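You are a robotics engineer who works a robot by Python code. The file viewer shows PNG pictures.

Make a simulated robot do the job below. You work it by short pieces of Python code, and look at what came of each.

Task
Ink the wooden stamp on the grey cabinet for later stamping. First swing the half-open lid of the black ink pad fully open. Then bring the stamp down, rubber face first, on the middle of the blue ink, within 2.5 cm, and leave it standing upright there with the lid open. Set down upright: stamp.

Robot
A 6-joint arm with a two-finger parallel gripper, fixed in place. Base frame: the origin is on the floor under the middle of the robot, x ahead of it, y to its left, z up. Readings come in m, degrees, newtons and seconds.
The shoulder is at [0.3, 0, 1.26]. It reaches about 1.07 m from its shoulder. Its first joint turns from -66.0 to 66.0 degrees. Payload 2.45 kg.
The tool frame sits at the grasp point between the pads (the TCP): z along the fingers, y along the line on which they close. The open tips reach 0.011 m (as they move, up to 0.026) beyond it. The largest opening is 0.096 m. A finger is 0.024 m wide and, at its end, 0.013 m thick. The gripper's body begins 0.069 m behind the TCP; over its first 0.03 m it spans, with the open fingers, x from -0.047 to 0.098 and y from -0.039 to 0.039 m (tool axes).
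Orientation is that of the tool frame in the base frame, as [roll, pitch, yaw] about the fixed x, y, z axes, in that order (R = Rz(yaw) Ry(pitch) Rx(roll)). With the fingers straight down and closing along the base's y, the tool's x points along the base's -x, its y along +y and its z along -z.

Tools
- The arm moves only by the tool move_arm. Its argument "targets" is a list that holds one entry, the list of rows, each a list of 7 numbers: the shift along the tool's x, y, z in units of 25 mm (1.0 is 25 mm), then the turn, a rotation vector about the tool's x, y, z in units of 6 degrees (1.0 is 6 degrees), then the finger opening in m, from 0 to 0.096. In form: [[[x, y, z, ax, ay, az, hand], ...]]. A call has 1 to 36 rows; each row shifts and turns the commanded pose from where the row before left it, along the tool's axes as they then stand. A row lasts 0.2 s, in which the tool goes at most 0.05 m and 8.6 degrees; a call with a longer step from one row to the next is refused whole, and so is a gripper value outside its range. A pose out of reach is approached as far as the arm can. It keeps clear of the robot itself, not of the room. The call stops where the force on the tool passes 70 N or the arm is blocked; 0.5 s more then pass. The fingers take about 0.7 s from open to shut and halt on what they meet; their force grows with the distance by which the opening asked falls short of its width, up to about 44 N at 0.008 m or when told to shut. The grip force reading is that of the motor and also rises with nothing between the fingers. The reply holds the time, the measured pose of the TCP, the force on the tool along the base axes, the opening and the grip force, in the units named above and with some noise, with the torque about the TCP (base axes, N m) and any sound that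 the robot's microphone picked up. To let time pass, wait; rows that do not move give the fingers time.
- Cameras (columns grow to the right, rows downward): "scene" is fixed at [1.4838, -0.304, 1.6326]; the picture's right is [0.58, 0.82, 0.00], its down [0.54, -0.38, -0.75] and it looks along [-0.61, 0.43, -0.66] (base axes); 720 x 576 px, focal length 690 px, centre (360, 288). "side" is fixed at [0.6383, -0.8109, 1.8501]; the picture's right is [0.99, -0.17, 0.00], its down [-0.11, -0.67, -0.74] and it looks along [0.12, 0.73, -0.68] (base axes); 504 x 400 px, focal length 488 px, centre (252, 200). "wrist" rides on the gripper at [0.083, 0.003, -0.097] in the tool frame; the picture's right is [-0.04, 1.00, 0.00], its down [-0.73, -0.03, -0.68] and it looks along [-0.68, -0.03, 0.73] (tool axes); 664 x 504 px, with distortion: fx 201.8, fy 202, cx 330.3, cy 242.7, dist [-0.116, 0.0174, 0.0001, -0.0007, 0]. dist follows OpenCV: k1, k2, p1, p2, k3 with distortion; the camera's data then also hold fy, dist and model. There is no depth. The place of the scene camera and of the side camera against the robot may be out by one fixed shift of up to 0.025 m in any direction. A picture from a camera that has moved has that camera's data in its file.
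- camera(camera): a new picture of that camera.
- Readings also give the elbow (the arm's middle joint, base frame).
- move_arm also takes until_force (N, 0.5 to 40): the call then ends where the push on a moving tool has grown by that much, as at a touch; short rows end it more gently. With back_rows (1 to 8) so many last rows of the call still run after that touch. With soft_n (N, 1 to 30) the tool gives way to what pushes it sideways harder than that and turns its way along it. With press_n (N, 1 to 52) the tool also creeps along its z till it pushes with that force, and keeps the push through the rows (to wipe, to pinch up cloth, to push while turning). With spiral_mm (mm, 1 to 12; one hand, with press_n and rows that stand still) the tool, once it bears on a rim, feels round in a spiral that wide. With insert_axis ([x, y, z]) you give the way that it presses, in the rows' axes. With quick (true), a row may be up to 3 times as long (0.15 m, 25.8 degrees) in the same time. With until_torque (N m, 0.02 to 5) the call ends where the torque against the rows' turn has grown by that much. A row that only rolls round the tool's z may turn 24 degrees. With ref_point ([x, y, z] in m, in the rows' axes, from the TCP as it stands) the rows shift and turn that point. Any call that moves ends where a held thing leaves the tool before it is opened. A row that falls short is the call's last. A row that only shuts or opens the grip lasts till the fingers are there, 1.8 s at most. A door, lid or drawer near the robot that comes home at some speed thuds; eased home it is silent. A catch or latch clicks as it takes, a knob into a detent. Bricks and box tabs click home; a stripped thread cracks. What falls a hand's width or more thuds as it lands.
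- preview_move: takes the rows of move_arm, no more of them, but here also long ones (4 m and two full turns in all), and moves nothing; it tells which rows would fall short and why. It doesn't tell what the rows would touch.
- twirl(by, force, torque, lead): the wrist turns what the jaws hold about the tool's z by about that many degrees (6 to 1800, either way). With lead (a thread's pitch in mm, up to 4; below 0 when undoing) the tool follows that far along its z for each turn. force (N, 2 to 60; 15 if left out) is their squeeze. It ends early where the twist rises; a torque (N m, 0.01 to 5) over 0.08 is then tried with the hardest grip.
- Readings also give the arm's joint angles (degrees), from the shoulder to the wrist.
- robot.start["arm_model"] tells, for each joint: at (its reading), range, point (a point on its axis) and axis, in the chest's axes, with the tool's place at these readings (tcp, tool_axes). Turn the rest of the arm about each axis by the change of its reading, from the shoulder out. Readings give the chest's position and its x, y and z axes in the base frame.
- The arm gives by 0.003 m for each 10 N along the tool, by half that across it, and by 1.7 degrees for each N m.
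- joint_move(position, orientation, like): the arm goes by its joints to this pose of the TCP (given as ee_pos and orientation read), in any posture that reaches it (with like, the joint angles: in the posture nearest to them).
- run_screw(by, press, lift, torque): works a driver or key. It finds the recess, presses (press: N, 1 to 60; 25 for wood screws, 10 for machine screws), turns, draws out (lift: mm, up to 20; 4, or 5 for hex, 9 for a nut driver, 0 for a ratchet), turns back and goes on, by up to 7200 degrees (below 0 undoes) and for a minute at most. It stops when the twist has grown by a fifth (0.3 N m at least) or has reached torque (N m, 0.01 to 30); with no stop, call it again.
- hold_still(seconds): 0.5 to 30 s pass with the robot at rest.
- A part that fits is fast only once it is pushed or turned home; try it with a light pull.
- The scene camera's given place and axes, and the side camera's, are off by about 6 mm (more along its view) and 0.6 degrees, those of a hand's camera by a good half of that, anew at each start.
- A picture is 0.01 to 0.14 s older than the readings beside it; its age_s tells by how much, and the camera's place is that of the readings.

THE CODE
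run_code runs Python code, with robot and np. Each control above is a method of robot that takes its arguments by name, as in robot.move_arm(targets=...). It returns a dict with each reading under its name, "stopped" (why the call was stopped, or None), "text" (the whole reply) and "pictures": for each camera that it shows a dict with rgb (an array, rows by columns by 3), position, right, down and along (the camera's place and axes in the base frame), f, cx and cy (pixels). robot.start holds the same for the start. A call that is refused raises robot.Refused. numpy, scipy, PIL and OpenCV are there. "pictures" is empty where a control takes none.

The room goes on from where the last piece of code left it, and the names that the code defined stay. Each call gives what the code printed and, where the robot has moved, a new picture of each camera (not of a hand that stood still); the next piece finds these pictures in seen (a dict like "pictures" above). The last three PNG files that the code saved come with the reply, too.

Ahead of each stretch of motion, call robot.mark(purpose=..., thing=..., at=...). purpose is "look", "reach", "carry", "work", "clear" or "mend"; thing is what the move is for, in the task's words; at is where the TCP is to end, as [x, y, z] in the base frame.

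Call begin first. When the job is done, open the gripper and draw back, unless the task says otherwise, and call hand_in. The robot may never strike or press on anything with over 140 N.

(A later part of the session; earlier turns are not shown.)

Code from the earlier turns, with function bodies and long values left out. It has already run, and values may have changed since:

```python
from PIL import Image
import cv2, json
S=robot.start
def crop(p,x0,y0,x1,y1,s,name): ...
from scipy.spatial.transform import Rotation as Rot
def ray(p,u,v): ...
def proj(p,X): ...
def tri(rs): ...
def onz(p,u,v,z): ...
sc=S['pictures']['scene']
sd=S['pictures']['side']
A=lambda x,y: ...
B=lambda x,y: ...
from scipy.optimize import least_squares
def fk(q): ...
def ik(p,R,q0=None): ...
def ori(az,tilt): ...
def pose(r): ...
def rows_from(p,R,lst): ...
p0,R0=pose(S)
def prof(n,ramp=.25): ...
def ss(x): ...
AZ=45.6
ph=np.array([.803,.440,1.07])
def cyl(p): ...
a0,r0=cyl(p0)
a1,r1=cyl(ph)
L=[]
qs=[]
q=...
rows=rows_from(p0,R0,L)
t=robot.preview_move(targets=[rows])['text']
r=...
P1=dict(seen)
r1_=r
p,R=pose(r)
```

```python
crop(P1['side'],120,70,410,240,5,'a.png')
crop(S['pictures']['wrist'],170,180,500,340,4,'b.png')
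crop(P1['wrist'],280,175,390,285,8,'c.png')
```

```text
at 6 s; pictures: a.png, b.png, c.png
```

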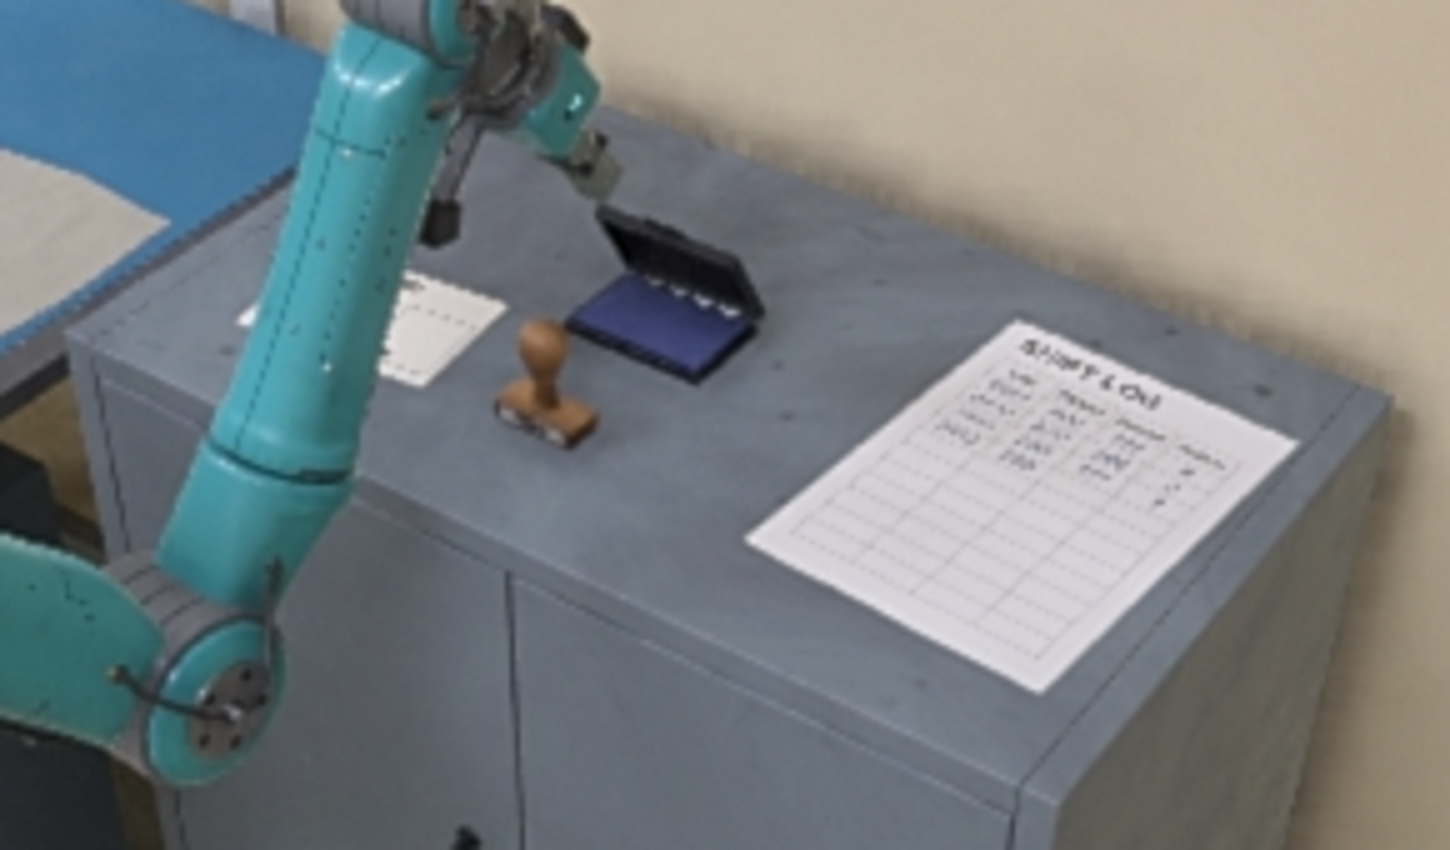

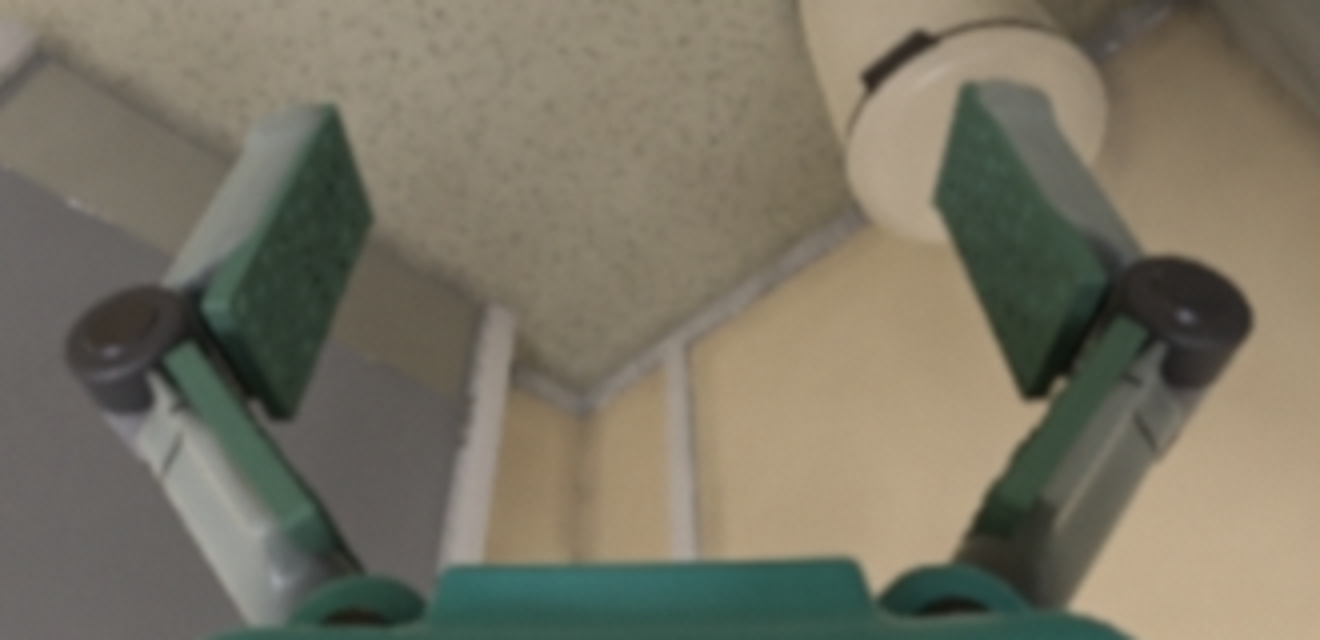

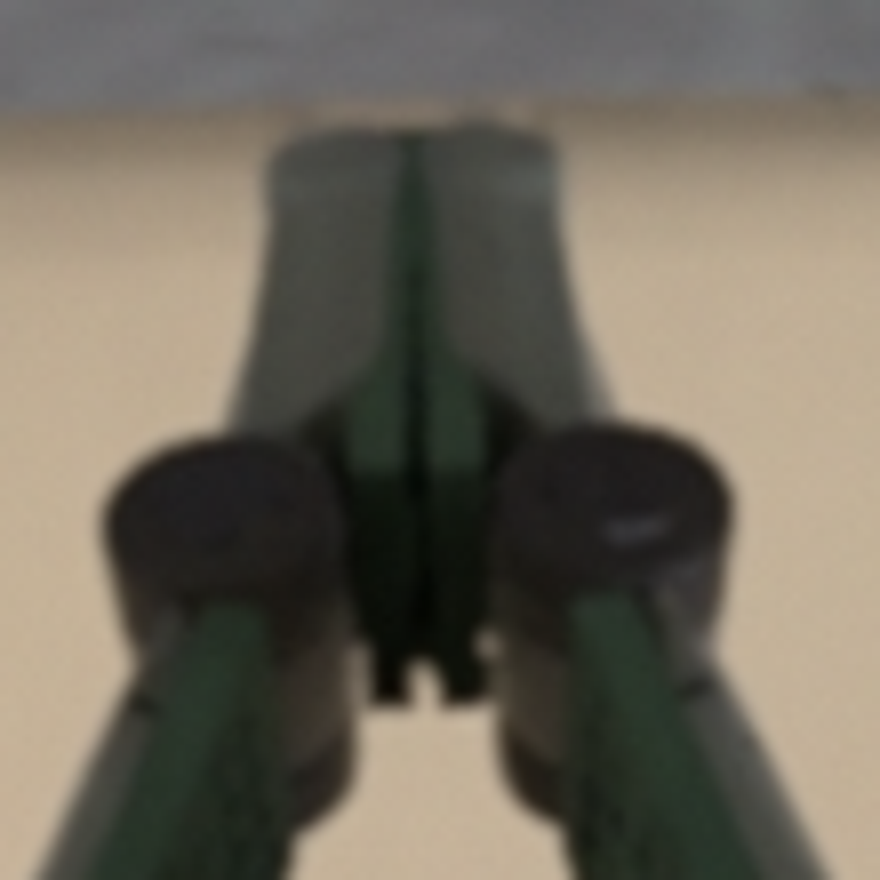

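```python
pS,RS=pose(S);pH,RH=pose(r1_)
Wa=lambda x,y:(260+x/5,y/5);Wb=lambda x,y:(400+x/4,y/4);Wc=lambda x,y:(100+x/5,60+y/5)
Sc=lambda x,y:(400+x/4,110+y/4);Sb=lambda x,y:(390+x/6,50+y/6);Da=lambda x,y:(120+x/5,70+y/5);Dc=lambda x,y:(200+x/10,65+y/10)
wr={'w0':(S['pictures']['wrist'],pS,RS),'w1':(P1['wrist'],pH,RH)}
obs={ # name: (on the top?, {cam:px})
'card fr':(1,{'sc':A(560,328),'sd':B(262,433),'w1':Wb(104,350)}),
'card fl':(1,{'sc':A(503,42),'w1':Wb(628,338)}),
'card box':(1,{'sc':A(439,311),'w1':Wb(164,238)}),
'card box2':(1,{'sc':A(421,211),'w1':Wb(373,231)}),
'spot1':(1,{'sc':A(718,168),'w1':Wb(296,478),'sd':B(117,263)}),
'spot2':(1,{'sc':A(770,772),'w1':Wc(850,312),'sd':B(908,575)}),
'spot3':(1,{'sc':Sc(456,604),'w1':Wc(648,191),'sd':B(929,698)}),
'log a':(1,{'sc':Sc(159,648),'sd':Da(744,540)}),
'log b':(1,{'sc':Sc(932,760),'sd':Da(1018,318),'w1':Wc(703,583)}),
'log c':(1,{'sc':Sc(971,1184),'sd':Da(1300,441),'w1':Wc(226,607)}),
'log d':(1,{'sc':Sc(72,1031),'sd':Da(1040,694)}),
'cab bl':(1,{'sc':Sc(936,113),'w1':Wb(282,745),'sd':(217.5,82)}),
'cab br':(1,{'sc':Sc(1258,1290),'w1':Wc(318,682),'sd':Da(1394,398)}),
'cab fl':(1,{'sc':Sc(69,52),'sd':Da(66,333)}),
'pad frt':(0,{'sc':A(555,648),'sd':B(712,598),'w1':Wa(115,462)}),
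'pad frb':(0,{'sc':A(555,678),'sd':B(712,622),'w1':Wa(116,438)}),
'pad flt':(0,{'sc':A(555,400),'sd':B(395,470),'w1':Wa(622,447)}),
'ink fr':(0,{'sc':A(577,636),'w1':Wa(136,482)}),
'ink fl':(0,{'sc':A(577,403),'w1':Wa(603,467)}),
'ink br':(0,{'sc':A(835,658),'w1':Wa(186,678)}),
'pad brb':(1,{'sc':A(853,703),'sd':B(858,495)}),
'lid fri':(0,{'sc':A(757,448),'sd':B(790,340),'w1':Wa(139,810)}),
'lid fro':(0,{'sc':A(795,440),'sd':B(806,310),'w1':Wa(139,847)}),
'lid flo':(0,{'sc':A(775,188),'sd':B(487,192),'w1':Wa(614,833)}),
'lid fli':(0,{'sc':A(741,198),'w1':Wa(616,797)}),
'lid bro':(0,{'sc':A(899,660),'sd':B(877,447)}),
'knob':(0,{'sc':A(220,303),'sd':B(343,520),'w1':Wa(377,140)}),
'stamp brt':(0,{'sc':A(257,540),'sd':B(476,695),'w1':Wa(152,77)}),
'stamp blt':(0,{'sc':A(266,400),'w1':Wa(584,65)}),
}
tool_obs=[('w0','w0',[.012,-.048,.011],(253,206),1.),('w0','w0',[-.012,-.048,.011],(263.3,234.5),1.),('w0','w0',[.012,.048,.011],(410.8,201.3),1.),('w0','w0',[-.012,.048,.011],(403.5,230.5),1.),
('w1','w1',[.012,0,.026],(331.3,191.3),1.5),
('sc','w1',[.012,-.011,.026],Sb(627,587),1.5),('sc','w1',[-.012,-.011,.026],Sb(707,547),1.5),
('sd','w1',[.012,-.011,.026],Dc(412,455),1.5),('sd','w1',[-.012,-.011,.026],Dc(446,390),1.5),
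('sc','w0',[0,-.0545,.011],(43.3,554),3),('sc','w0',[0,.0545,.011],(133,502),4),('sd','w0',[0,-.058,.011],(366,388.5),2),
('sc','w1',[.083,.003,-.097],Sb(148,352),3)]
def adj(p,dt,dr):
    M=Rot.from_rotvec(dr).as_matrix();q=dict(p);q['position']=p['position']+dt
    for k in('right','down','along'):q[k]=M@p[k]
    return q
def cams(x):
    c={'sc':adj(sc,x[0:3]+x[3:6],x[6:9]),'sd':adj(sd,x[0:3]+x[9:12],x[12:15])}
    for k,(p,pp,RR) in wr.items(): c[k]=adj(p,RR@x[15:18],RR@x[18:21])
    return c
def solve():
    names=list(obs)
    c0=cams(np.zeros(21))
    X0=[tri([ray(c0[c],*u) for c,u in obs[n][1].items()])[0] for n in names]
    def res(x,show=False):
        c=cams(x);o=[x[0:3]/.014,x[3:6]/.006,x[6:9]/.008,x[9:12]/.006,x[12:15]/.008,x[15:18]/.003,x[18:21]/.005]
        for i,n in enumerate(names):
            X=x[22+3*i:25+3*i];e=[]
            for k,u in obs[n][1].items(): e.append((proj(c[k],X)[0]-u))
            o+= [v/.6 for v in e]
            if obs[n][0]: o.append([(X[2]-x[21])/.0005])
            if show: print(n,X,np.round(np.concatenate(e),1))
        for k,w,v,u,sg in tool_obs:
            e=proj(c[k],wr[w][1]+wr[w][2]@np.array(v))[0]-u;o.append(e/sg)
            if show: print(k,w,v,e.round(1))
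        return np.concatenate(o)
    s=least_squares(res,np.r_[np.zeros(21),.91,np.concatenate(X0)],loss='soft_l1',x_scale=.005)
    res(s.x,True);print(s.x[:21].reshape(-1,3),s.x[21]);print('sd top',np.sqrt(np.linalg.inv(s.jac.T@s.jac)[21,21]))
    return s.x,{n:s.x[22+3*i:25+3*i] for i,n in enumerate(names)}
xs,T=solve()
```

```text
card fr [0.7614 0.5502 0.8987] [ 0.2 -0.2 -0.1 -0.1 -0.1 -0.2]
card fl [0.6459 0.6442 0.8987] [ 0.5 -0.2 -0.  -0.3]
card box [0.737  0.5291 0.8987] [ 0.   0.1  0.  -0. ]
card box2 [0.6971 0.5611 0.8987] [ 0.1 -0.2 -0.1 -0.1]
spot1 [0.7311 0.642  0.8987] [ 0.1  0.1  0.1 -0.   0.2  0. ]
spot2 [0.9267 0.4533 0.8987] [ 0.1  0.   0.  -0.1  0.  -0. ]
spot3 [0.9209 0.3983 0.8987] [-0.   0.1  0.   0.  -0.  -0. ]
log a [0.8703 0.2828 0.8987] [-0.   0.1 -0.1 -0.2]
log b [1.0949 0.4771 0.8987] [ 0.1 -0.1  0.   0.3 -0.  -0.1]
log c [1.2324 0.3186 0.8988] [ 0.1  0.1 -0.2  0.1  0.  -0.4]
log d [1.0075 0.1245 0.8987] [-0.   0.2 -0.3 -0.3]
cab bl [0.7843 0.8825 0.8985] [-0.2 -0.1 -0.2  0.8 -0.2 -0. ]
cab br [1.3117 0.3565 0.8984] [-0.1 -0.1 -0.2  0.4  0.3 -0.8]
cab fl [0.4685 0.567  0.8986] [-0.1 -0.2  0.2 -0.2]
pad frt [0.8692 0.4382 0.9075] [ 0.1 -0.1 -0.2  0.3 -0.   0. ]
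pad frb [0.8703 0.4386 0.8991] [ 0.1 -0.2  0.1  0.3  0.  -0. ]
pad flt [0.7935 0.5141 0.9071] [ 0.   0.1 -0.3 -0.1 -0.1  0. ]
ink fr [0.8699 0.444  0.9085] [-0.2  0.1  0.1  0.1]
ink fl [0.799  0.5153 0.908 ] [-0.4  0.4  0.1  0.3]
ink br [0.9136 0.4876 0.9097] [ 0.3 -0.3 -0.1 -0.3]
pad brb [0.9198 0.4895 0.8987] [ 0.1 -0.1 -0.   0.5]
lid fri [0.8957 0.4646 0.9694] [-0.2  0.1  0.3  0.3  0.2  0.2]
lid fro [0.9024 0.4691 0.974 ] [-0.1 -0.1  0.8  0.6  0.2  0.1]
lid flo [0.8242 0.5469 0.9736] [ 0.   0.1 -0.6 -0.4 -0.1 -0. ]
lid fli [0.819  0.5406 0.9697] [-0.2  0.5  0.1  0.3]
lid bro [0.9259 0.4949 0.9127] [-0.   0.  -0.  -0.1]
knob [0.7678 0.4134 0.9621] [-0.6  0.2 -0.2  0.3  0.   0.2]
stamp brt [0.8012 0.4024 0.9151] [ 0.   0.1  0.2 -0.9  0.  -0.1]
stamp blt [0.7571 0.4469 0.9149] [ 0.4 -0.2 -0.  -0.1]
w0 w0 [0.012, -0.048, 0.011] [ 0.3 -0.3]
w0 w0 [-0.012, -0.048, 0.011] [0.  0.7]
w0 w0 [0.012, 0.048, 0.011] [-0.3 -1.1]
w0 w0 [-0.012, 0.048, 0.011] [-0.6  0.3]
w1 w1 [0.012, 0, 0.026] [1.  0.1]
sc w1 [0.012, -0.011, 0.026] [0.4 0.4]
sc w1 [-0.012, -0.011, 0.026] [ 0.4 -0.1]
sd w1 [0.012, -0.011, 0.026] [0.  0.1]
sd w1 [-0.012, -0.011, 0.026] [ 0.3 -0.4]
sc w0 [0, -0.0545, 0.011] [-2.2 -6.1]
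sc w0 [0, 0.0545, 0.011] [-0.9 -4.4]
sd w0 [0, -0.058, 0.011] [0.7 0.6]
sc w1 [0.083, 0.003, -0.097] [ 1.6 -1.4]
[[-0.0029 -0.005  -0.0143]
 [-0.0003 -0.0024 -0.0026]
 [-0.0087 -0.0002 -0.0127]
 [-0.0002  0.0014  0.0006]
 [ 0.0016 -0.0006  0.0005]
 [-0.008  -0.0006  0.0028]
 [ 0.003  -0.0023  0.0015]] 0.8986760298490367
sd top 0.0012378455023601283
at 6 s; pictures: none, as the robot has not moved
```

```python
AZ=44.9;n=np.array([np.cos(np.radians(AZ)),np.sin(np.radians(AZ)),0]);up=np.array([0,0,1.]);lat=np.cross(up,n)
H=np.array([.8821,.5266,.908]);corner=np.array([-.012,0,.026])
def arc(a,tilt=20,Rr=.056):
    R=ori(AZ,tilt);c=H+Rr*(-n*np.cos(np.radians(a))+up*np.sin(np.radians(a)));return c-R@corner,R
def uvz(p): d=np.array(p)-H;return np.array([d@n,d@lat,p[2]])
def go(L,start,**kw):
    rows=rows_from(*start,L);t=robot.preview_move(targets=[rows])['text']
    assert 'every row is in reach' in t,t
    r=robot.move_arm(targets=[rows],**kw);print(r['stopped'],r['time'],r['ee_pos'],r['orientation'],r['wrist_force'],r['width'],r['grasp_force'],[l for l in r['text'].split('\n') if 'sound' in l or 'heard' in l]);return r
pa,Ra=arc(48);L=[]
for s in prof(9,.4):
    p=pH+(pa-pH)*s;L.append((p,ori(45.9+(AZ-45.9)*s,37+(20-37)*s),0.))
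    print(uvz(p),ik(p,L[-1][1])[5].round(1))
robot.mark(purpose='reach',thing='lid of the black ink pad',at=pa.tolist())
r=go(L,pose(r1_))
P2={c:robot.camera(camera=c)['pictures'][c] for c in('scene','wrist')};r2_=r
crop(P2['scene'],420,110,600,260,6,'a.png');Image.fromarray(P2['wrist']['rgb']).save('b.png')
if r['stopped'] is None and np.linalg.norm(pose(r)[0]-pa)<.005:
    L=[(*arc(a),0.) for a in np.linspace(48,104,13)[1:]]
    robot.mark(purpose='work',thing='lid of the black ink pad',at=L[-1][0].tolist())
    r=go(L,pose(r),until_force=4);print(r['text'],L[-1][0])
    crop(robot.camera(camera='scene')['pictures']['scene'],440,110,620,260,6,'c.png')
```

```text
[-0.117  -0.0036  1.0679] -113.0
[-0.1112 -0.0033  1.0583] -112.9
[-0.1027 -0.0027  1.0443] -112.7
[-0.0931 -0.0022  1.0285] -112.4
[-0.0836 -0.0016  1.0127] -112.1
[-0.074 -0.001  0.997] -111.6
[-0.0655 -0.0005  0.983 ] -111.2
[-0.0597 -0.0001  0.9734] -110.8
[-0.0576 -0.      0.9699] -110.7
None 8.4 [0.8433, 0.4859, 0.9697] [179.8, 20.3, -135.3] [-0.3, 0.9, 0.8] 0.0 32.5 []
None 11.2 [0.8761, 0.523, 0.9827] [180.0, 19.7, -135.2] [0.5, 0.6, 0.2] 0.0 32.4 []
time: 11.2
ee_pos: [0.8761, 0.523, 0.9827]
orientation: [180.0, 19.7, -135.2]
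wrist_force: [0.5, 0.6, 0.2]
wrist_torque: [-0.01, 0.0, -0.01]
width: 0.0
grasp_force: 32.4
joint angles: [-42.0, 48.1, 0.0, 78.1, 1.1, -106.4, -2.3]
elbow: [0.5664, 0.2424, 0.9925]
joints allow a turn about the tool's z of: [170.0, -170.0]
chest position: [0.3028, 0.0012, 1.2603]
chest axes: [[1.0, 0.0, -0.0019], [0.0, 1.0, -0.001], [0.0019, 0.001, 1.0]] [0.8774 0.5219 0.9827]
at 11 s; pictures: scene, wrist, side, a.png, b.png, c.png
```

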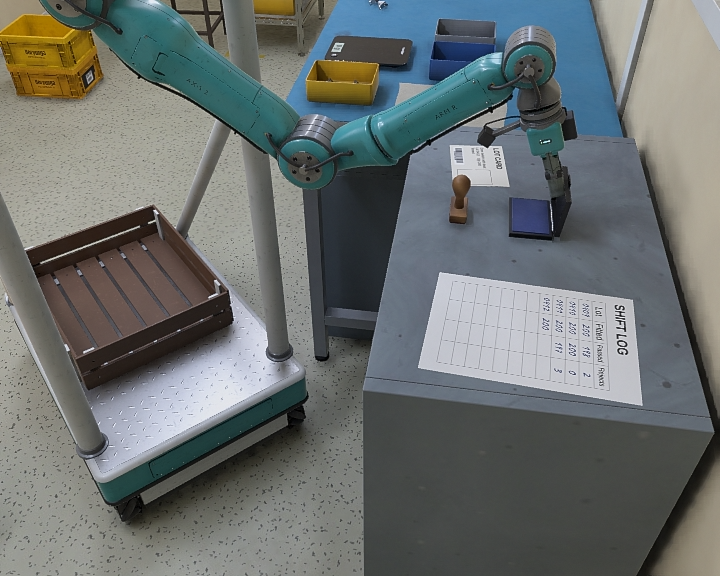

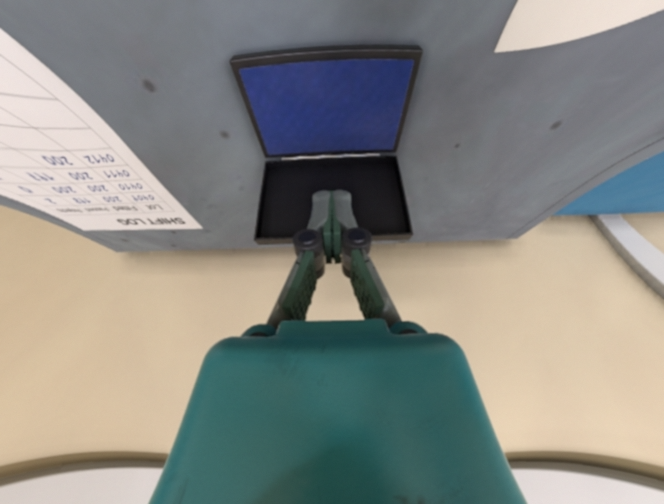

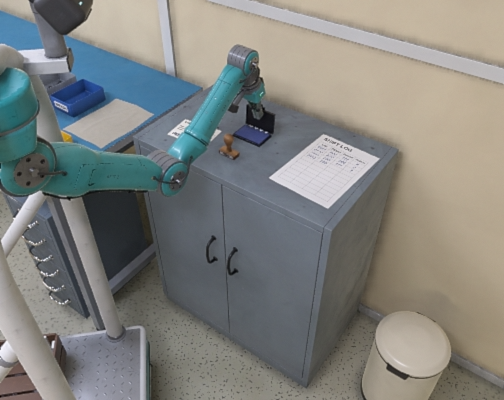

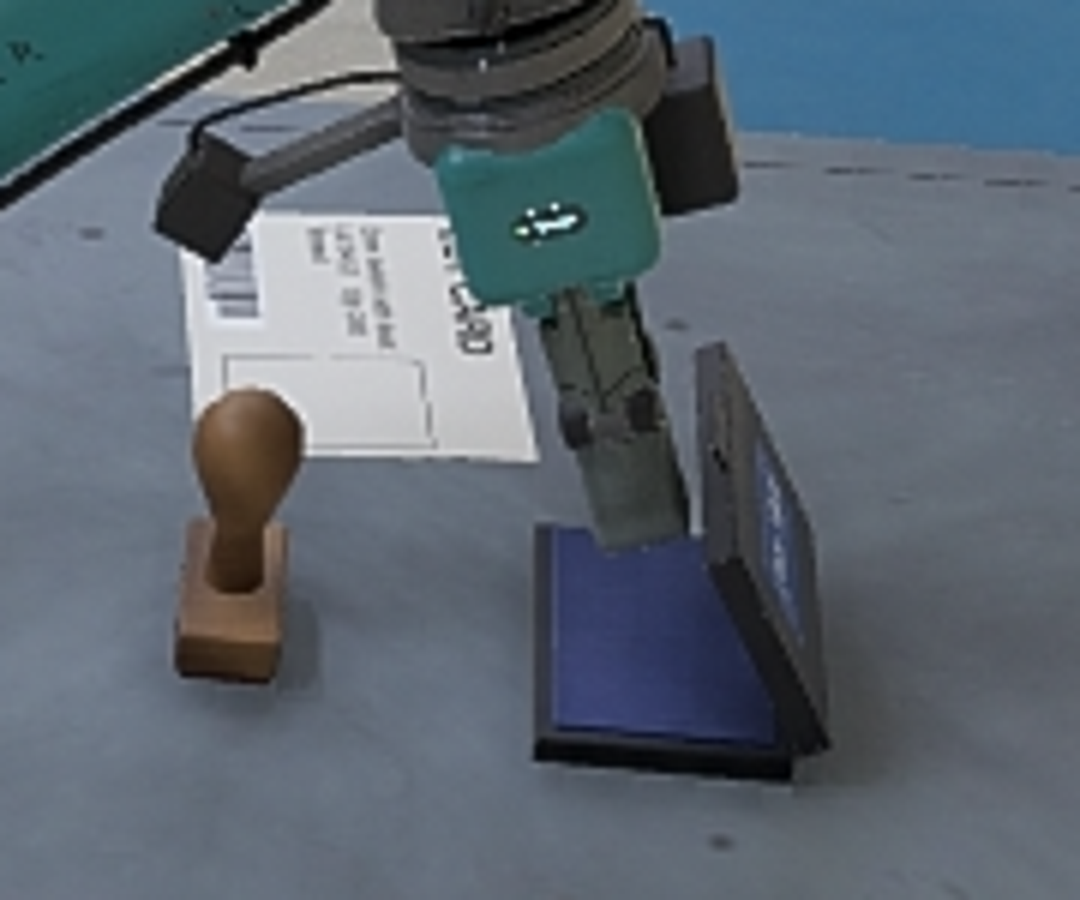

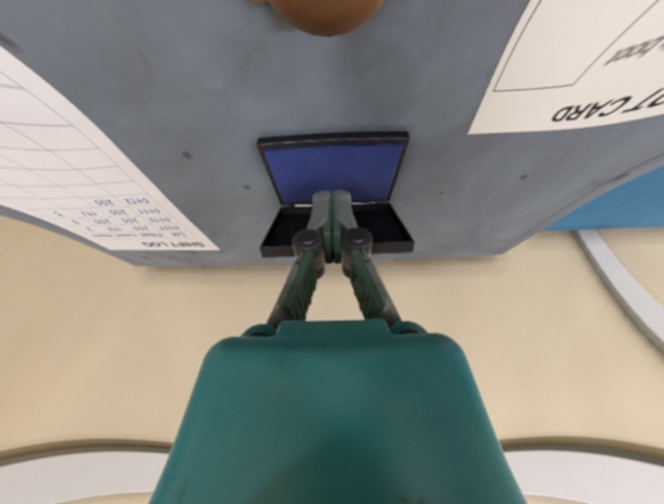

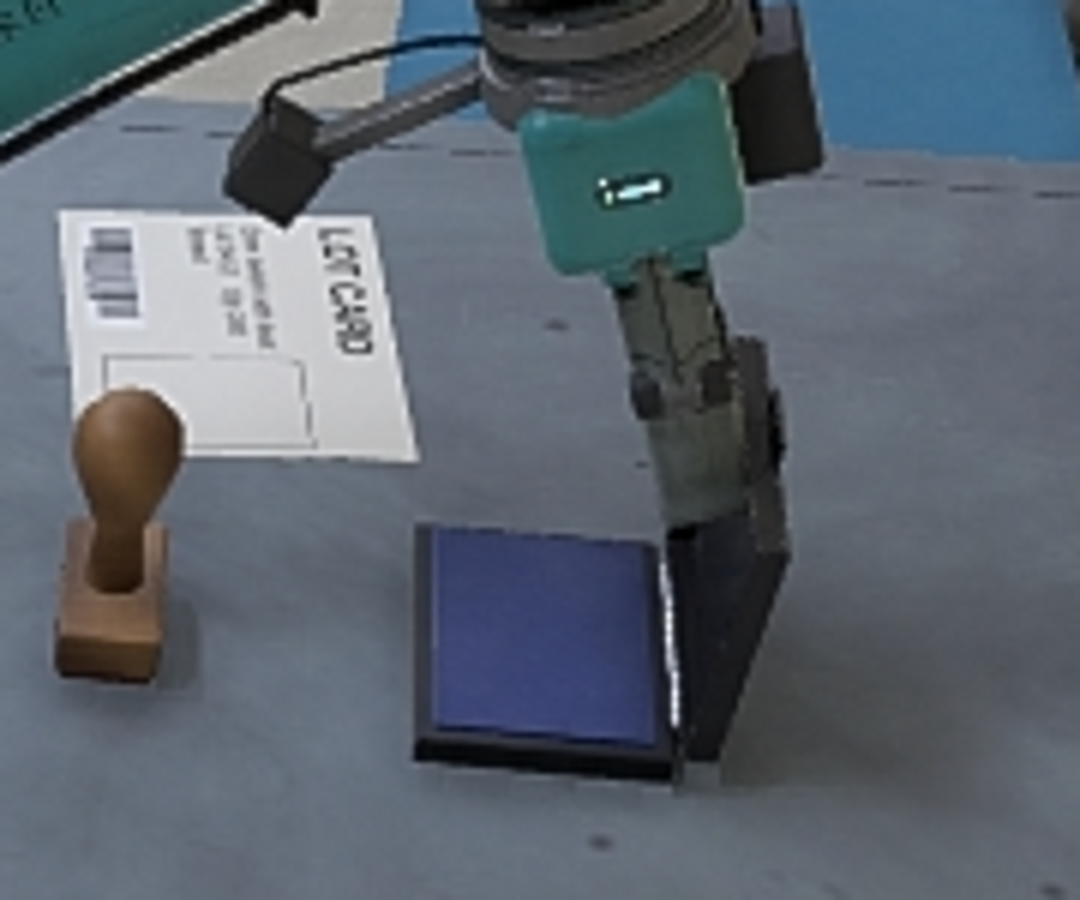

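```python
C=cams(xs);P3=dict(seen);r3_=r
def onlat(cam,px,v):
    o,d=ray(cam,*px);return o+d*((v-(o-H)@lat)/(d@lat))
def lidang(px):
    X=uvz(onlat(C['sc'],px,-.0535));return np.degrees(np.arctan2(X[2]-H[2],-X[0])).round(1),np.hypot(X[2]-H[2],X[0]).round(4)
print(lidang(A(757,448)),lidang((440+757/6,110+550/6)))
def padshift(im):
    a=cv2.cvtColor(sc['rgb'][192:244,503:528],cv2.COLOR_RGB2GRAY).astype(np.float32);b=cv2.cvtColor(im[192:244,503:528],cv2.COLOR_RGB2GRAY).astype(np.float32)
    return cv2.findTransformECC(a,b,np.eye(2,3,dtype=np.float32),cv2.MOTION_TRANSLATION)[1][:,2]
print(padshift(seen['scene']['rgb']))
def push(a0,a1,k):
    global r
    L=[(*arc(a),0.) for a in np.linspace(a0,a1,k+1)[1:]]
    robot.mark(purpose='work',thing='lid of the black ink pad',at=L[-1][0].tolist())
    r=go(L,pose(r),until_force=3);print(L[-1][0],r['wrist_torque'])
    im=robot.camera(camera='scene')['pictures']['scene'];print('pad shift px',padshift(im['rgb']))
    crop(im,490,150,620,260,8,'c.png')
push(104,124,5)
```

```text
(np.float64(61.3), np.float64(0.0704)) (np.float64(97.2), np.float64(0.0713))
[ 0.0804 -0.1007]
None 12.7 [0.8898, 0.5346, 0.9741] [-179.7, 20.2, -135.2] [-0.6, -0.7, 0.7] 0.0 32.1 []
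[0.89   0.5345 0.9748] [-0.02, -0.03, 0.02]
pad shift px [ 0.1017 -0.1375]
at 13 s; pictures: scene, wrist, side, c.png
```

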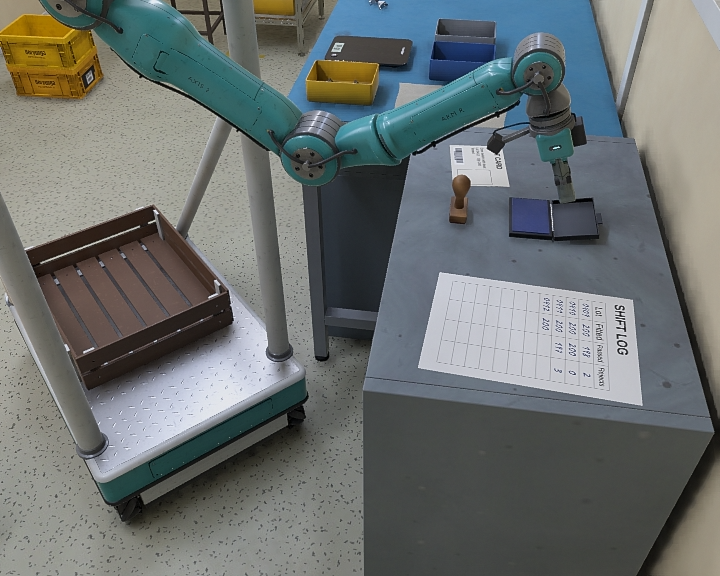

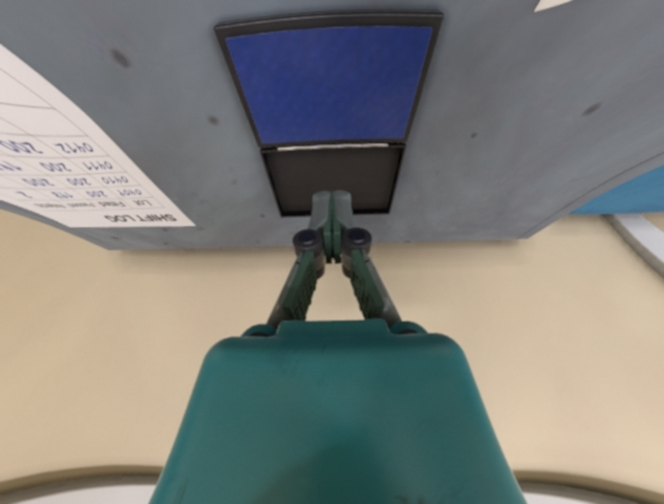

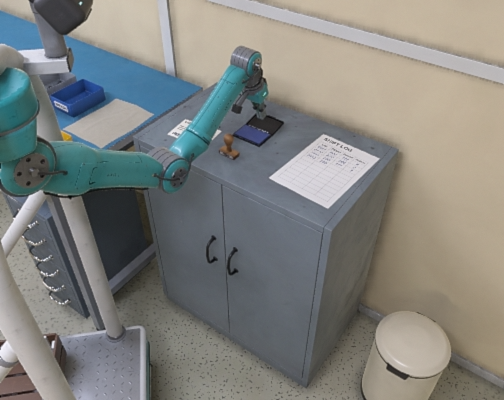

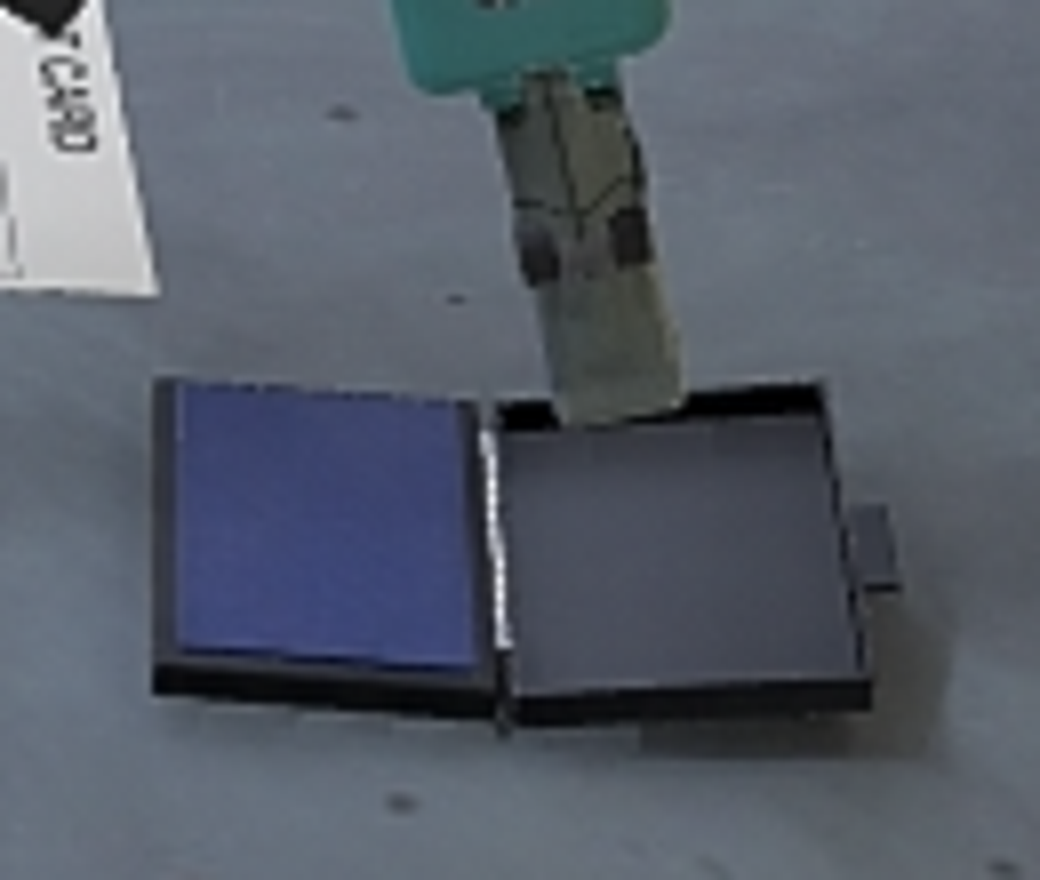

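```python
print(r['text'])
r4_=r;P4=dict(seen)
rr=robot.camera(camera='scene');im=rr['pictures']['scene'];print(rr.get('time'))
crop(im,490,150,620,260,8,'c.png')
print(lidang((490+872/8,150+679/8)))
crop(P4['wrist'],90,0,620,260,2,'a.png')
crop(P3['wrist'],90,0,620,260,2,'b.png')
```

```text
time: 12.7
ee_pos: [0.8898, 0.5346, 0.9741]
orientation: [-179.7, 20.2, -135.2]
wrist_force: [-0.6, -0.7, 0.7]
wrist_torque: [-0.02, -0.03, 0.02]
width: 0.0
grasp_force: 32.1
joint angles: [-42.0, 49.3, 0.0, 74.1, 0.7, -103.1, -2.5]
elbow: [0.5694, 0.2405, 1.0045]
joints allow a turn about the tool's z of: [170.0, -170.0]
chest position: [0.3028, 0.0012, 1.2603]
chest axes: [[1.0, 0.0, -0.0019], [0.0, 1.0, -0.001], [0.0019, 0.001, 1.0]]
None
(np.float64(171.4), np.float64(0.074))
at 13 s; pictures: c.png, a.png, b.png
```

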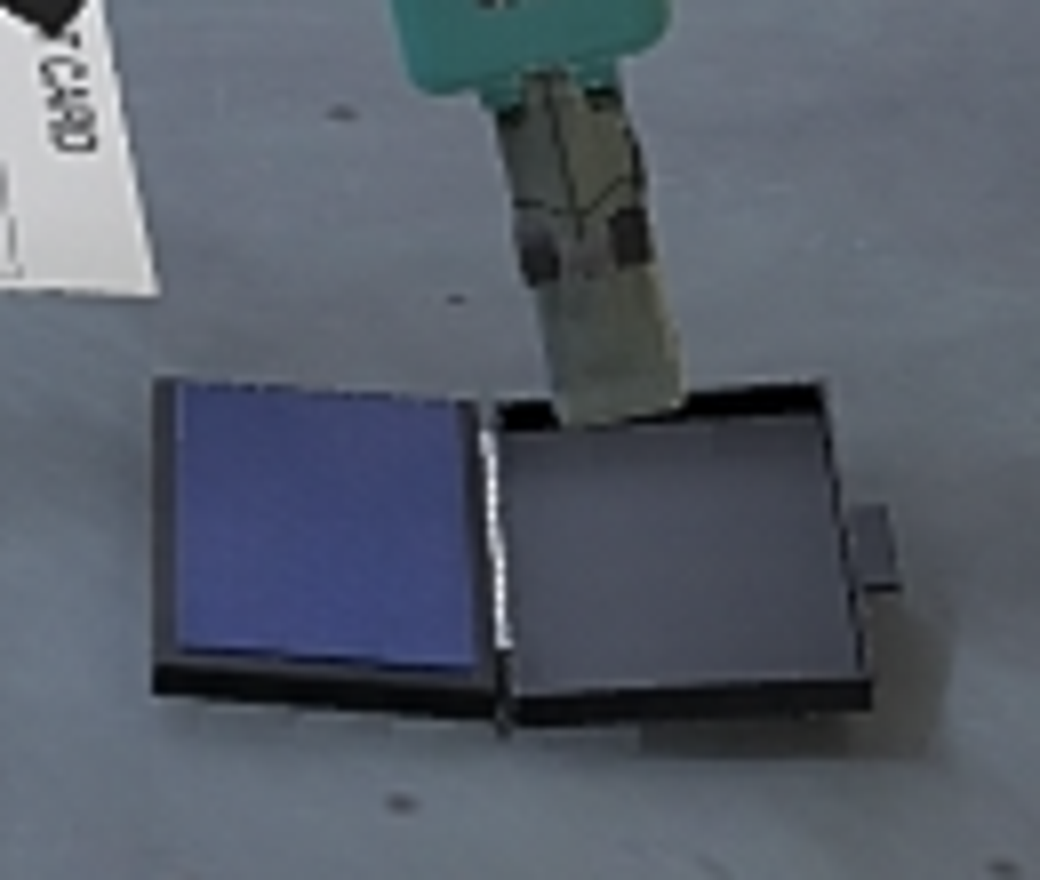

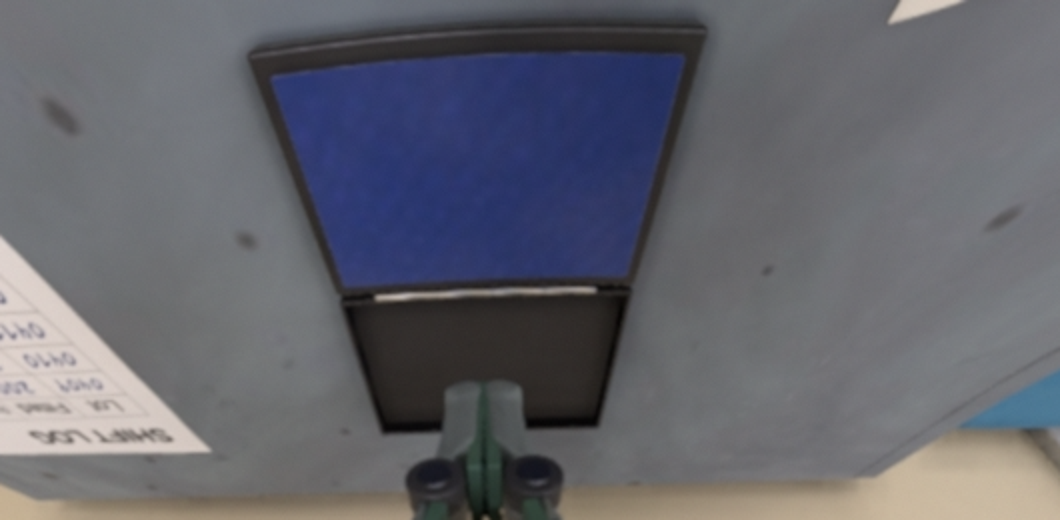

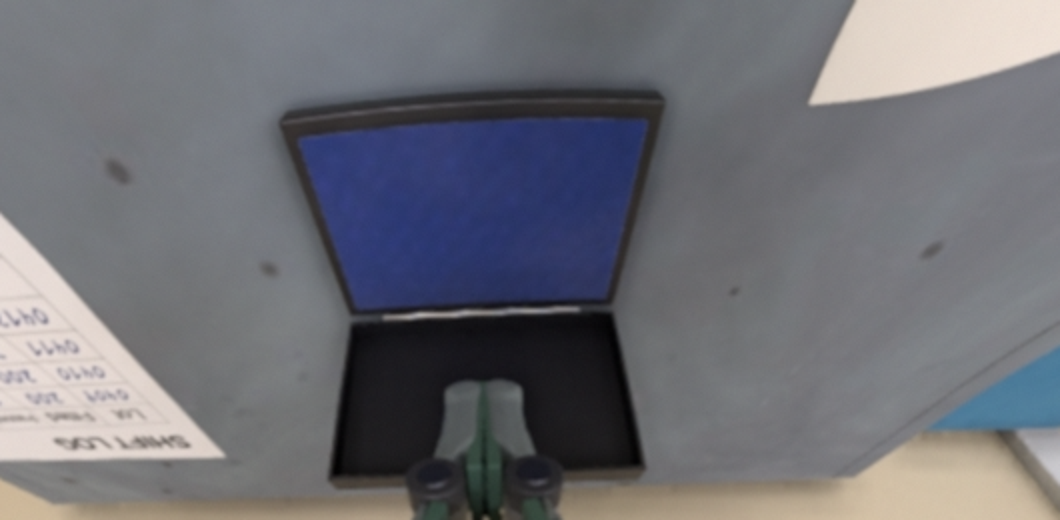

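```python
wr['w2']=(P2['wrist'],*pose(r2_));wr['w3']=(P3['wrist'],*pose(r3_));wr['w4']=(P4['wrist'],*pose(r4_))
E=lambda x,y:(90+x/2,y/2)
add={'w4':{'card fr':E(888,24),'spot1':E(1002,218),'spot2':E(247,241),'spot3':E(61,117),'log b':E(212,451),'pad frt':E(249,59),'pad flt':E(707,31),'ink fr':E(271,77),'ink fl':E(685,56),'ink br':E(343,287),'ink bl':E(628,277)},
'w3':{'card fr':E(808,105),'spot1':E(932,250),'spot2':E(269,269),'spot3':E(119,171),'log b':E(226,458),'pad frt':E(280,124),'pad flt':E(665,100),'ink fr':E(299,139),'ink fl':E(648,120),'ink br':E(356,310),'ink bl':E(609,300)},
'w2':{'card fr':(468,134.5),'spot1':(523,177),'spot2':(247,187),'spot3':(187,155.5),'log b':(221,250.5)}}
obs['ink bl']=(0,{'sc':(490+462/8,150+401/8)})
for k,d in add.items():
    for nme,u in d.items(): obs[nme][1][k]=u
tool_obs+=[('sc','w2',[.012,-.011,.026],(420+603/6,110+552/6),1.5),('sc','w2',[-.012,-.011,.026],(420+690/6,110+537/6),1.5),('sc','w4',[.012,-.011,.026],(490+563/8,150+428/8),1.5),('sc','w4',[-.012,-.011,.026],(490+687/8,150+408/8),1.5)]
xs,T=solve();C=cams(xs)
ink=np.mean([T[k] for k in('ink fr','ink fl','ink br','ink bl')],0);print('ink',ink,uvz(ink),'knob',uvz(T['knob']),uvz(T['stamp brt']),uvz(T['stamp blt']))
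print(uvz(onz(C['sc'],*A(135,535),T['stamp brt'][2])),uvz(onz(C['sc'],*A(150,397),T['stamp brt'][2])))
```

```text
card fr [0.7616 0.5508 0.8993] [-0.1 -0.5 -0.1 -0.2  0.2 -0.2  0.1  3.1 -0.  -2.9 -0.1 -1.4]
card fl [0.6464 0.6454 0.8989] [ 0.5 -0.3 -0.1 -0.3]
card box [0.7376 0.53   0.8989] [-0.   0.1  0.   0. ]
card box2 [0.6977 0.562  0.8988] [ 0.1 -0.3 -0.1 -0.1]
spot1 [0.7325 0.6429 0.8989] [ 0.3  0.3 -0.6  0.1  0.5  0.  -0.   2.4  0.1 -1.3  0.6 -0.6]
spot2 [0.9265 0.4553 0.8988] [ 0.3 -0.3  0.9  0.1 -0.2 -0.1  0.3  1.6 -1.9 -0.8 -0.2 -0.5]
spot3 [0.9206 0.4004 0.8988] [ 0.1 -0.3  0.9  0.3 -0.3 -0.2  0.5  2.2 -3.8 -1.4 -0.8 -1.4]
log a [0.8707 0.2837 0.8989] [-0.   0.1 -0.1 -0.2]
log b [1.0949 0.479  0.8989] [ 0.3 -0.3 -0.1  0.2  0.4 -0.   0.5  1.6 -0.6 -0.6 -0.7 -0.9]
log c [1.2322 0.32   0.899 ] [ 0.1  0.  -0.3  0.2 -0.  -0.2]
log d [1.0077 0.1255 0.8989] [-0.   0.2 -0.2 -0.2]
cab bl [0.7847 0.8843 0.8988] [-0.1 -0.1 -0.2  0.3 -0.2 -0.1]
cab br [1.3115 0.358  0.8986] [-0.1 -0.1 -0.2  0.5  0.3 -0.8]
cab fl [0.4698 0.5677 0.8988] [-0.2 -0.3  0.4 -0.2]
pad frt [0.8699 0.4401 0.907 ] [ 0.6  0.2 -0.   0.3  0.5  0.5  0.4  0.3 -3.  -3. ]
pad frb [0.8706 0.4396 0.8991] [ 0.  -0.1  0.1  0.4  0.   0. ]
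pad flt [0.7941 0.5158 0.9068] [ 0.3  0.2 -0.2 -0.1  0.2  0.3  0.5  0.4 -1.8 -3.1]
ink fr [0.8698 0.4458 0.9082] [-0.1  0.1  0.8  0.1  0.3  0.8 -3.5 -3.1]
ink fl [0.7998 0.5165 0.9078] [-0.2  0.6 -0.   0.4  1.2  0.7 -1.2 -3.6]
ink br [0.9136 0.4887 0.9097] [ 0.2 -0.3  0.1 -0.4  0.6  1.2 -2.2 -1.2]
pad brb [0.9201 0.4906 0.8989] [ 0.1 -0.1 -0.   0.5]
lid fri [0.8958 0.4653 0.9695] [-0.3  0.2  0.3  0.3  0.2  0.3]
lid fro [0.9026 0.4698 0.974 ] [-0.2 -0.   0.8  0.6  0.2  0.2]
lid flo [0.8246 0.5475 0.9737] [ 0.   0.2 -0.5 -0.3 -0.1  0. ]
lid fli [0.8194 0.5413 0.9698] [-0.2  0.5  0.1  0.3]
lid bro [0.9261 0.496  0.9129] [-0.   0.  -0.  -0.1]
knob [0.7682 0.414  0.9621] [-0.7  0.2 -0.2  0.4  0.   0.2]
stamp brt [0.8016 0.4034 0.915 ] [-0.   0.1  0.2 -0.9  0.  -0.1]
stamp blt [0.7576 0.4478 0.9149] [ 0.4 -0.2 -0.  -0.1]
ink bl [0.8433 0.561  0.9091] [-0.1  0.2  1.   1.5 -1.4 -1.2]
w0 w0 [0.012, -0.048, 0.011] [-0.1  0.5]
w0 w0 [-0.012, -0.048, 0.011] [-0.2  1.4]
w0 w0 [0.012, 0.048, 0.011] [ 0.3 -0.8]
w0 w0 [-0.012, 0.048, 0.011] [-0.1  0.6]
w1 w1 [0.012, 0, 0.026] [1.1 0.4]
sc w1 [0.012, -0.011, 0.026] [0.  0.5]
sc w1 [-0.012, -0.011, 0.026] [-0.  0.]
sd w1 [0.012, -0.011, 0.026] [0.  0.3]
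sd w1 [-0.012, -0.011, 0.026] [ 0.2 -0.2]
sc w0 [0, -0.0545, 0.011] [-3.9 -5.6]
sc w0 [0, 0.0545, 0.011] [-2.2 -4. ]
sd w0 [0, -0.058, 0.011] [1.  1.3]
sc w1 [0.083, 0.003, -0.097] [ 1.2 -1.5]
sc w2 [0.012, -0.011, 0.026] [-1.2  1.1]
sc w2 [-0.012, -0.011, 0.026] [-1.4  0.7]
sc w4 [0.012, -0.011, 0.026] [-0.1  0.4]
sc w4 [-0.012, -0.011, 0.026] [-0.9 -0. ]
[[-0.0042 -0.0045 -0.0159]
 [-0.0014 -0.0031 -0.0014]
 [-0.0068 -0.0026 -0.0135]
 [ 0.0006  0.0021 -0.0006]
 [ 0.0029 -0.0016  0.0004]
 [-0.0078 -0.0009  0.0039]
 [ 0.0005 -0.0064  0.003 ]] 0.8988748397652794
sd top 0.0007122673586309248
ink [0.8566 0.503  0.9087] [-0.0347  0.0013  0.9087] knob [-0.1602  0.0006  0.9621] [-0.144  -0.0304  0.915 ] [-0.1438  0.0321  0.9149]
[-0.1738 -0.0324  0.915 ] [-0.1738  0.0283  0.915 ]
at 13 s; pictures: none, as the robot has not moved
```

```python
def W(u,v,z): p=H+u*n+v*lat;p[2]=z;return p
def bez(P,k,ramp=.35):
    P=np.array(P);t=np.linspace(0,1,400)[:,None];c=(1-t)**3*P[0]+3*t*(1-t)**2*P[1]+3*t*t*(1-t)*P[2]+t**3*P[3]
    d=np.r_[0,np.cumsum(np.linalg.norm(np.diff(c,axis=0),axis=1))];d/=d[-1]
    return [(np.array([np.interp(s,d,c[:,i]) for i in range(3)]),s) for s in prof(k,ramp)]
pg=W(-.1595,.0003,.962);TG=31
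pc,Rc=pose(r4_);L=[]
for p,s in bez([pc,W(-.02,0,1.008),W(-.165,0,1.03),pg],13):
    R=ori(AZ,20+(TG-20)*ss(s/.85));w=.014+(.068-.014)*ss(s/.45);L.append((p,R,w))
    print(uvz(p),ik(p,R)[5].round(1),'cam corner',uvz(p+R@np.array([.098,0,-.069])),round(w,3))
robot.mark(purpose='reach',thing='wooden stamp',at=pg.tolist())
r=go(L,(pc,Rc));print(uvz(r['ee_pos']))
crop(robot.camera(camera='scene')['pictures']['scene'],380,110,560,260,6,'c.png')
```

```text
[0.0086 0.0002 0.9766] -103.5 cam corner [-0.1071  0.0002  1.0079] 0.014
[0.0003 0.0002 0.9828] -105.0 cam corner [-0.1155  0.0002  1.0137] 0.017
[-0.0137  0.0001  0.9901] -107.0 cam corner [-0.1298  0.0001  1.0197] 0.027
[-0.0319  0.0001  0.9969] -108.9 cam corner [-0.1487  0.0001  1.0237] 0.044
[-0.0521  0.0001  1.002 ] -110.3 cam corner [-0.1697  0.0001  1.0252] 0.061
[-0.0726  0.0001  1.0052] -111.2 cam corner [-0.191   0.0001  1.0243] 0.068
[-0.0934  0.0001  1.0064] -111.8 cam corner [-0.2123  0.0001  1.0215] 0.068
[-0.1142  0.0001  1.005 ] -112.1 cam corner [-0.2334  0.0001  1.0167] 0.068
[-0.1343  0.0001  0.9998] -112.3 cam corner [-0.2537  0.0001  1.0092] 0.068
[-0.1505  0.0002  0.9893] -112.1 cam corner [-0.27    0.0002  0.998 ] 0.068
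[-0.1583  0.0002  0.9758] -111.0 cam corner [-0.2779  0.0002  0.9844] 0.068
[-0.1597  0.0003  0.9656] -109.9 cam corner [-0.2792  0.0003  0.9742] 0.068
[-0.1595  0.0003  0.962 ] -109.4 cam corner [-0.279   0.0003  0.9707] 0.068
None 15.7 [0.7705, 0.4131, 0.9633] [179.9, 31.2, -134.8] [0.5, -0.3, -0.6] 0.068 0.0 []
[-0.1592 -0.0016  0.9633]
at 16 s; pictures: scene, wrist, side, c.png
```

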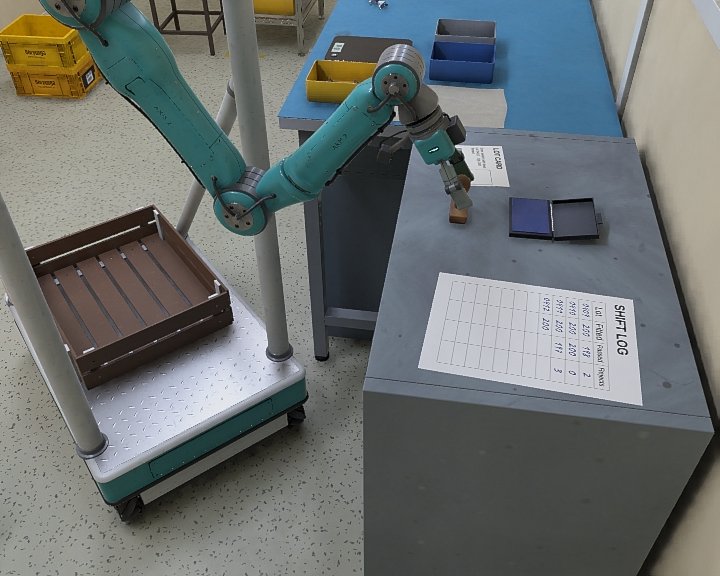

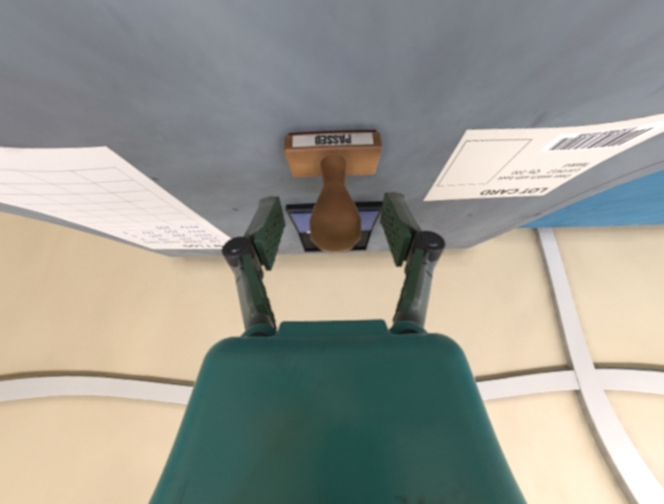

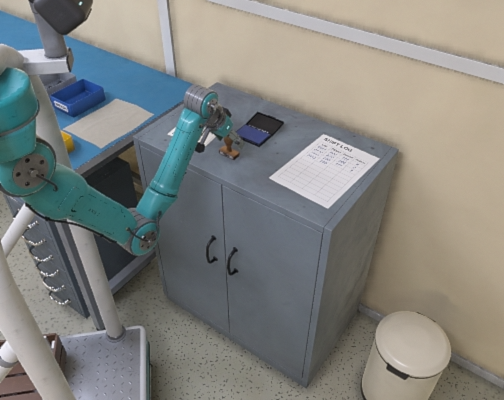

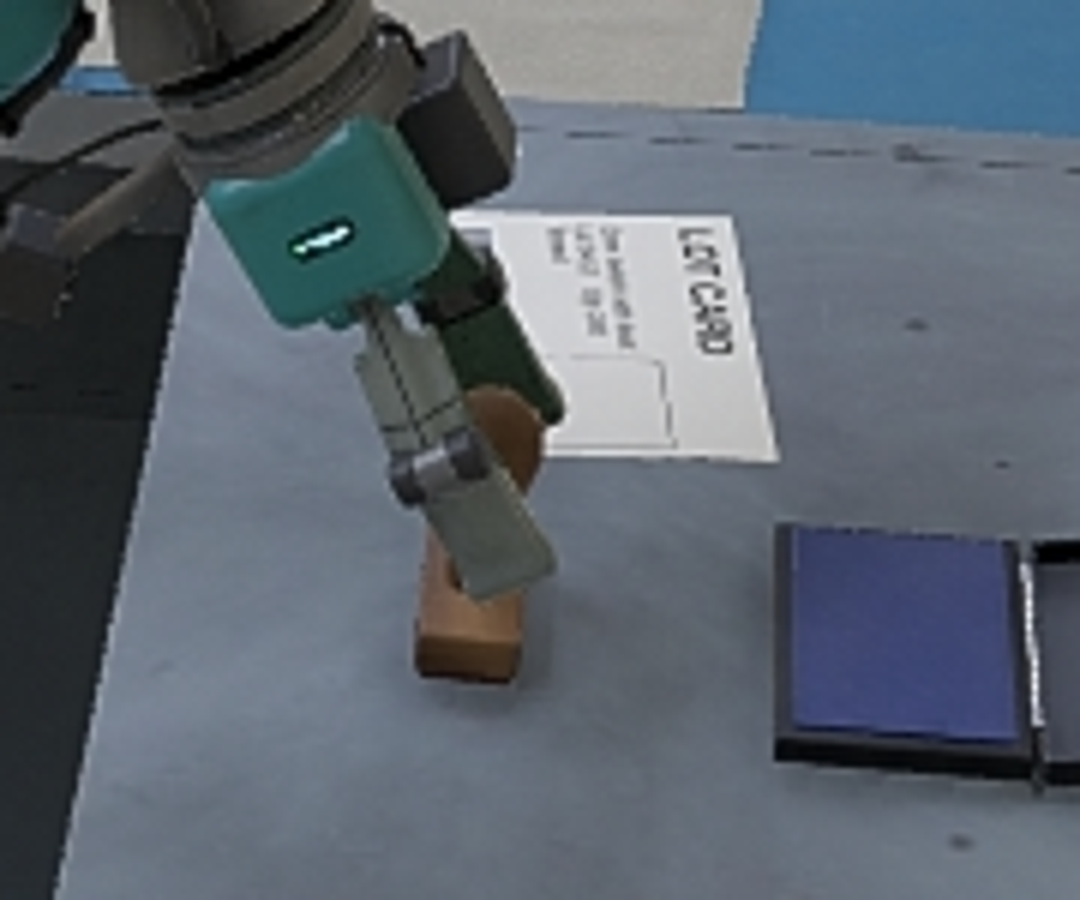

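```python
P5=dict(seen);r5_=r
r=robot.move_arm(targets=[[[0,.085,0,0,0,0,.052],[0,0,0,0,0,0,.025],[0,0,0,0,0,0,.025]]]);print(r['text']);r6_=r
crop(robot.camera(camera='scene')['pictures']['scene'],380,110,560,260,6,'c.png')
crop(robot.camera(camera='wrist')['pictures']['wrist'],240,110,430,290,5,'b.png')
crop(P5['wrist'],240,110,430,290,5,'a.png')
```

```text
time: 16.8
ee_pos: [0.7685, 0.4145, 0.9639]
orientation: [179.8, 31.0, -134.9]
wrist_force: [-0.7, 0.8, 0.9]
mean force: [-0.48, 0.15, 1.61]
wrist_torque: [0.06, 0.03, -0.03]
width: 0.0306
grasp_force: 21.5
joint angles: [-40.7, 25.3, 0.0, 115.4, 2.6, -109.7, -2.9]
elbow: [0.4731, 0.1498, 0.8734]
joints allow a turn about the tool's z of: [170.0, -170.0]
chest position: [0.3026, 0.0009, 1.2603]
chest axes: [[1.0, 0.0, -0.0017], [0.0, 1.0, -0.0007], [0.0017, 0.0007, 1.0]]
at 17 s; pictures: scene, wrist, side, c.png, b.png, a.png
```

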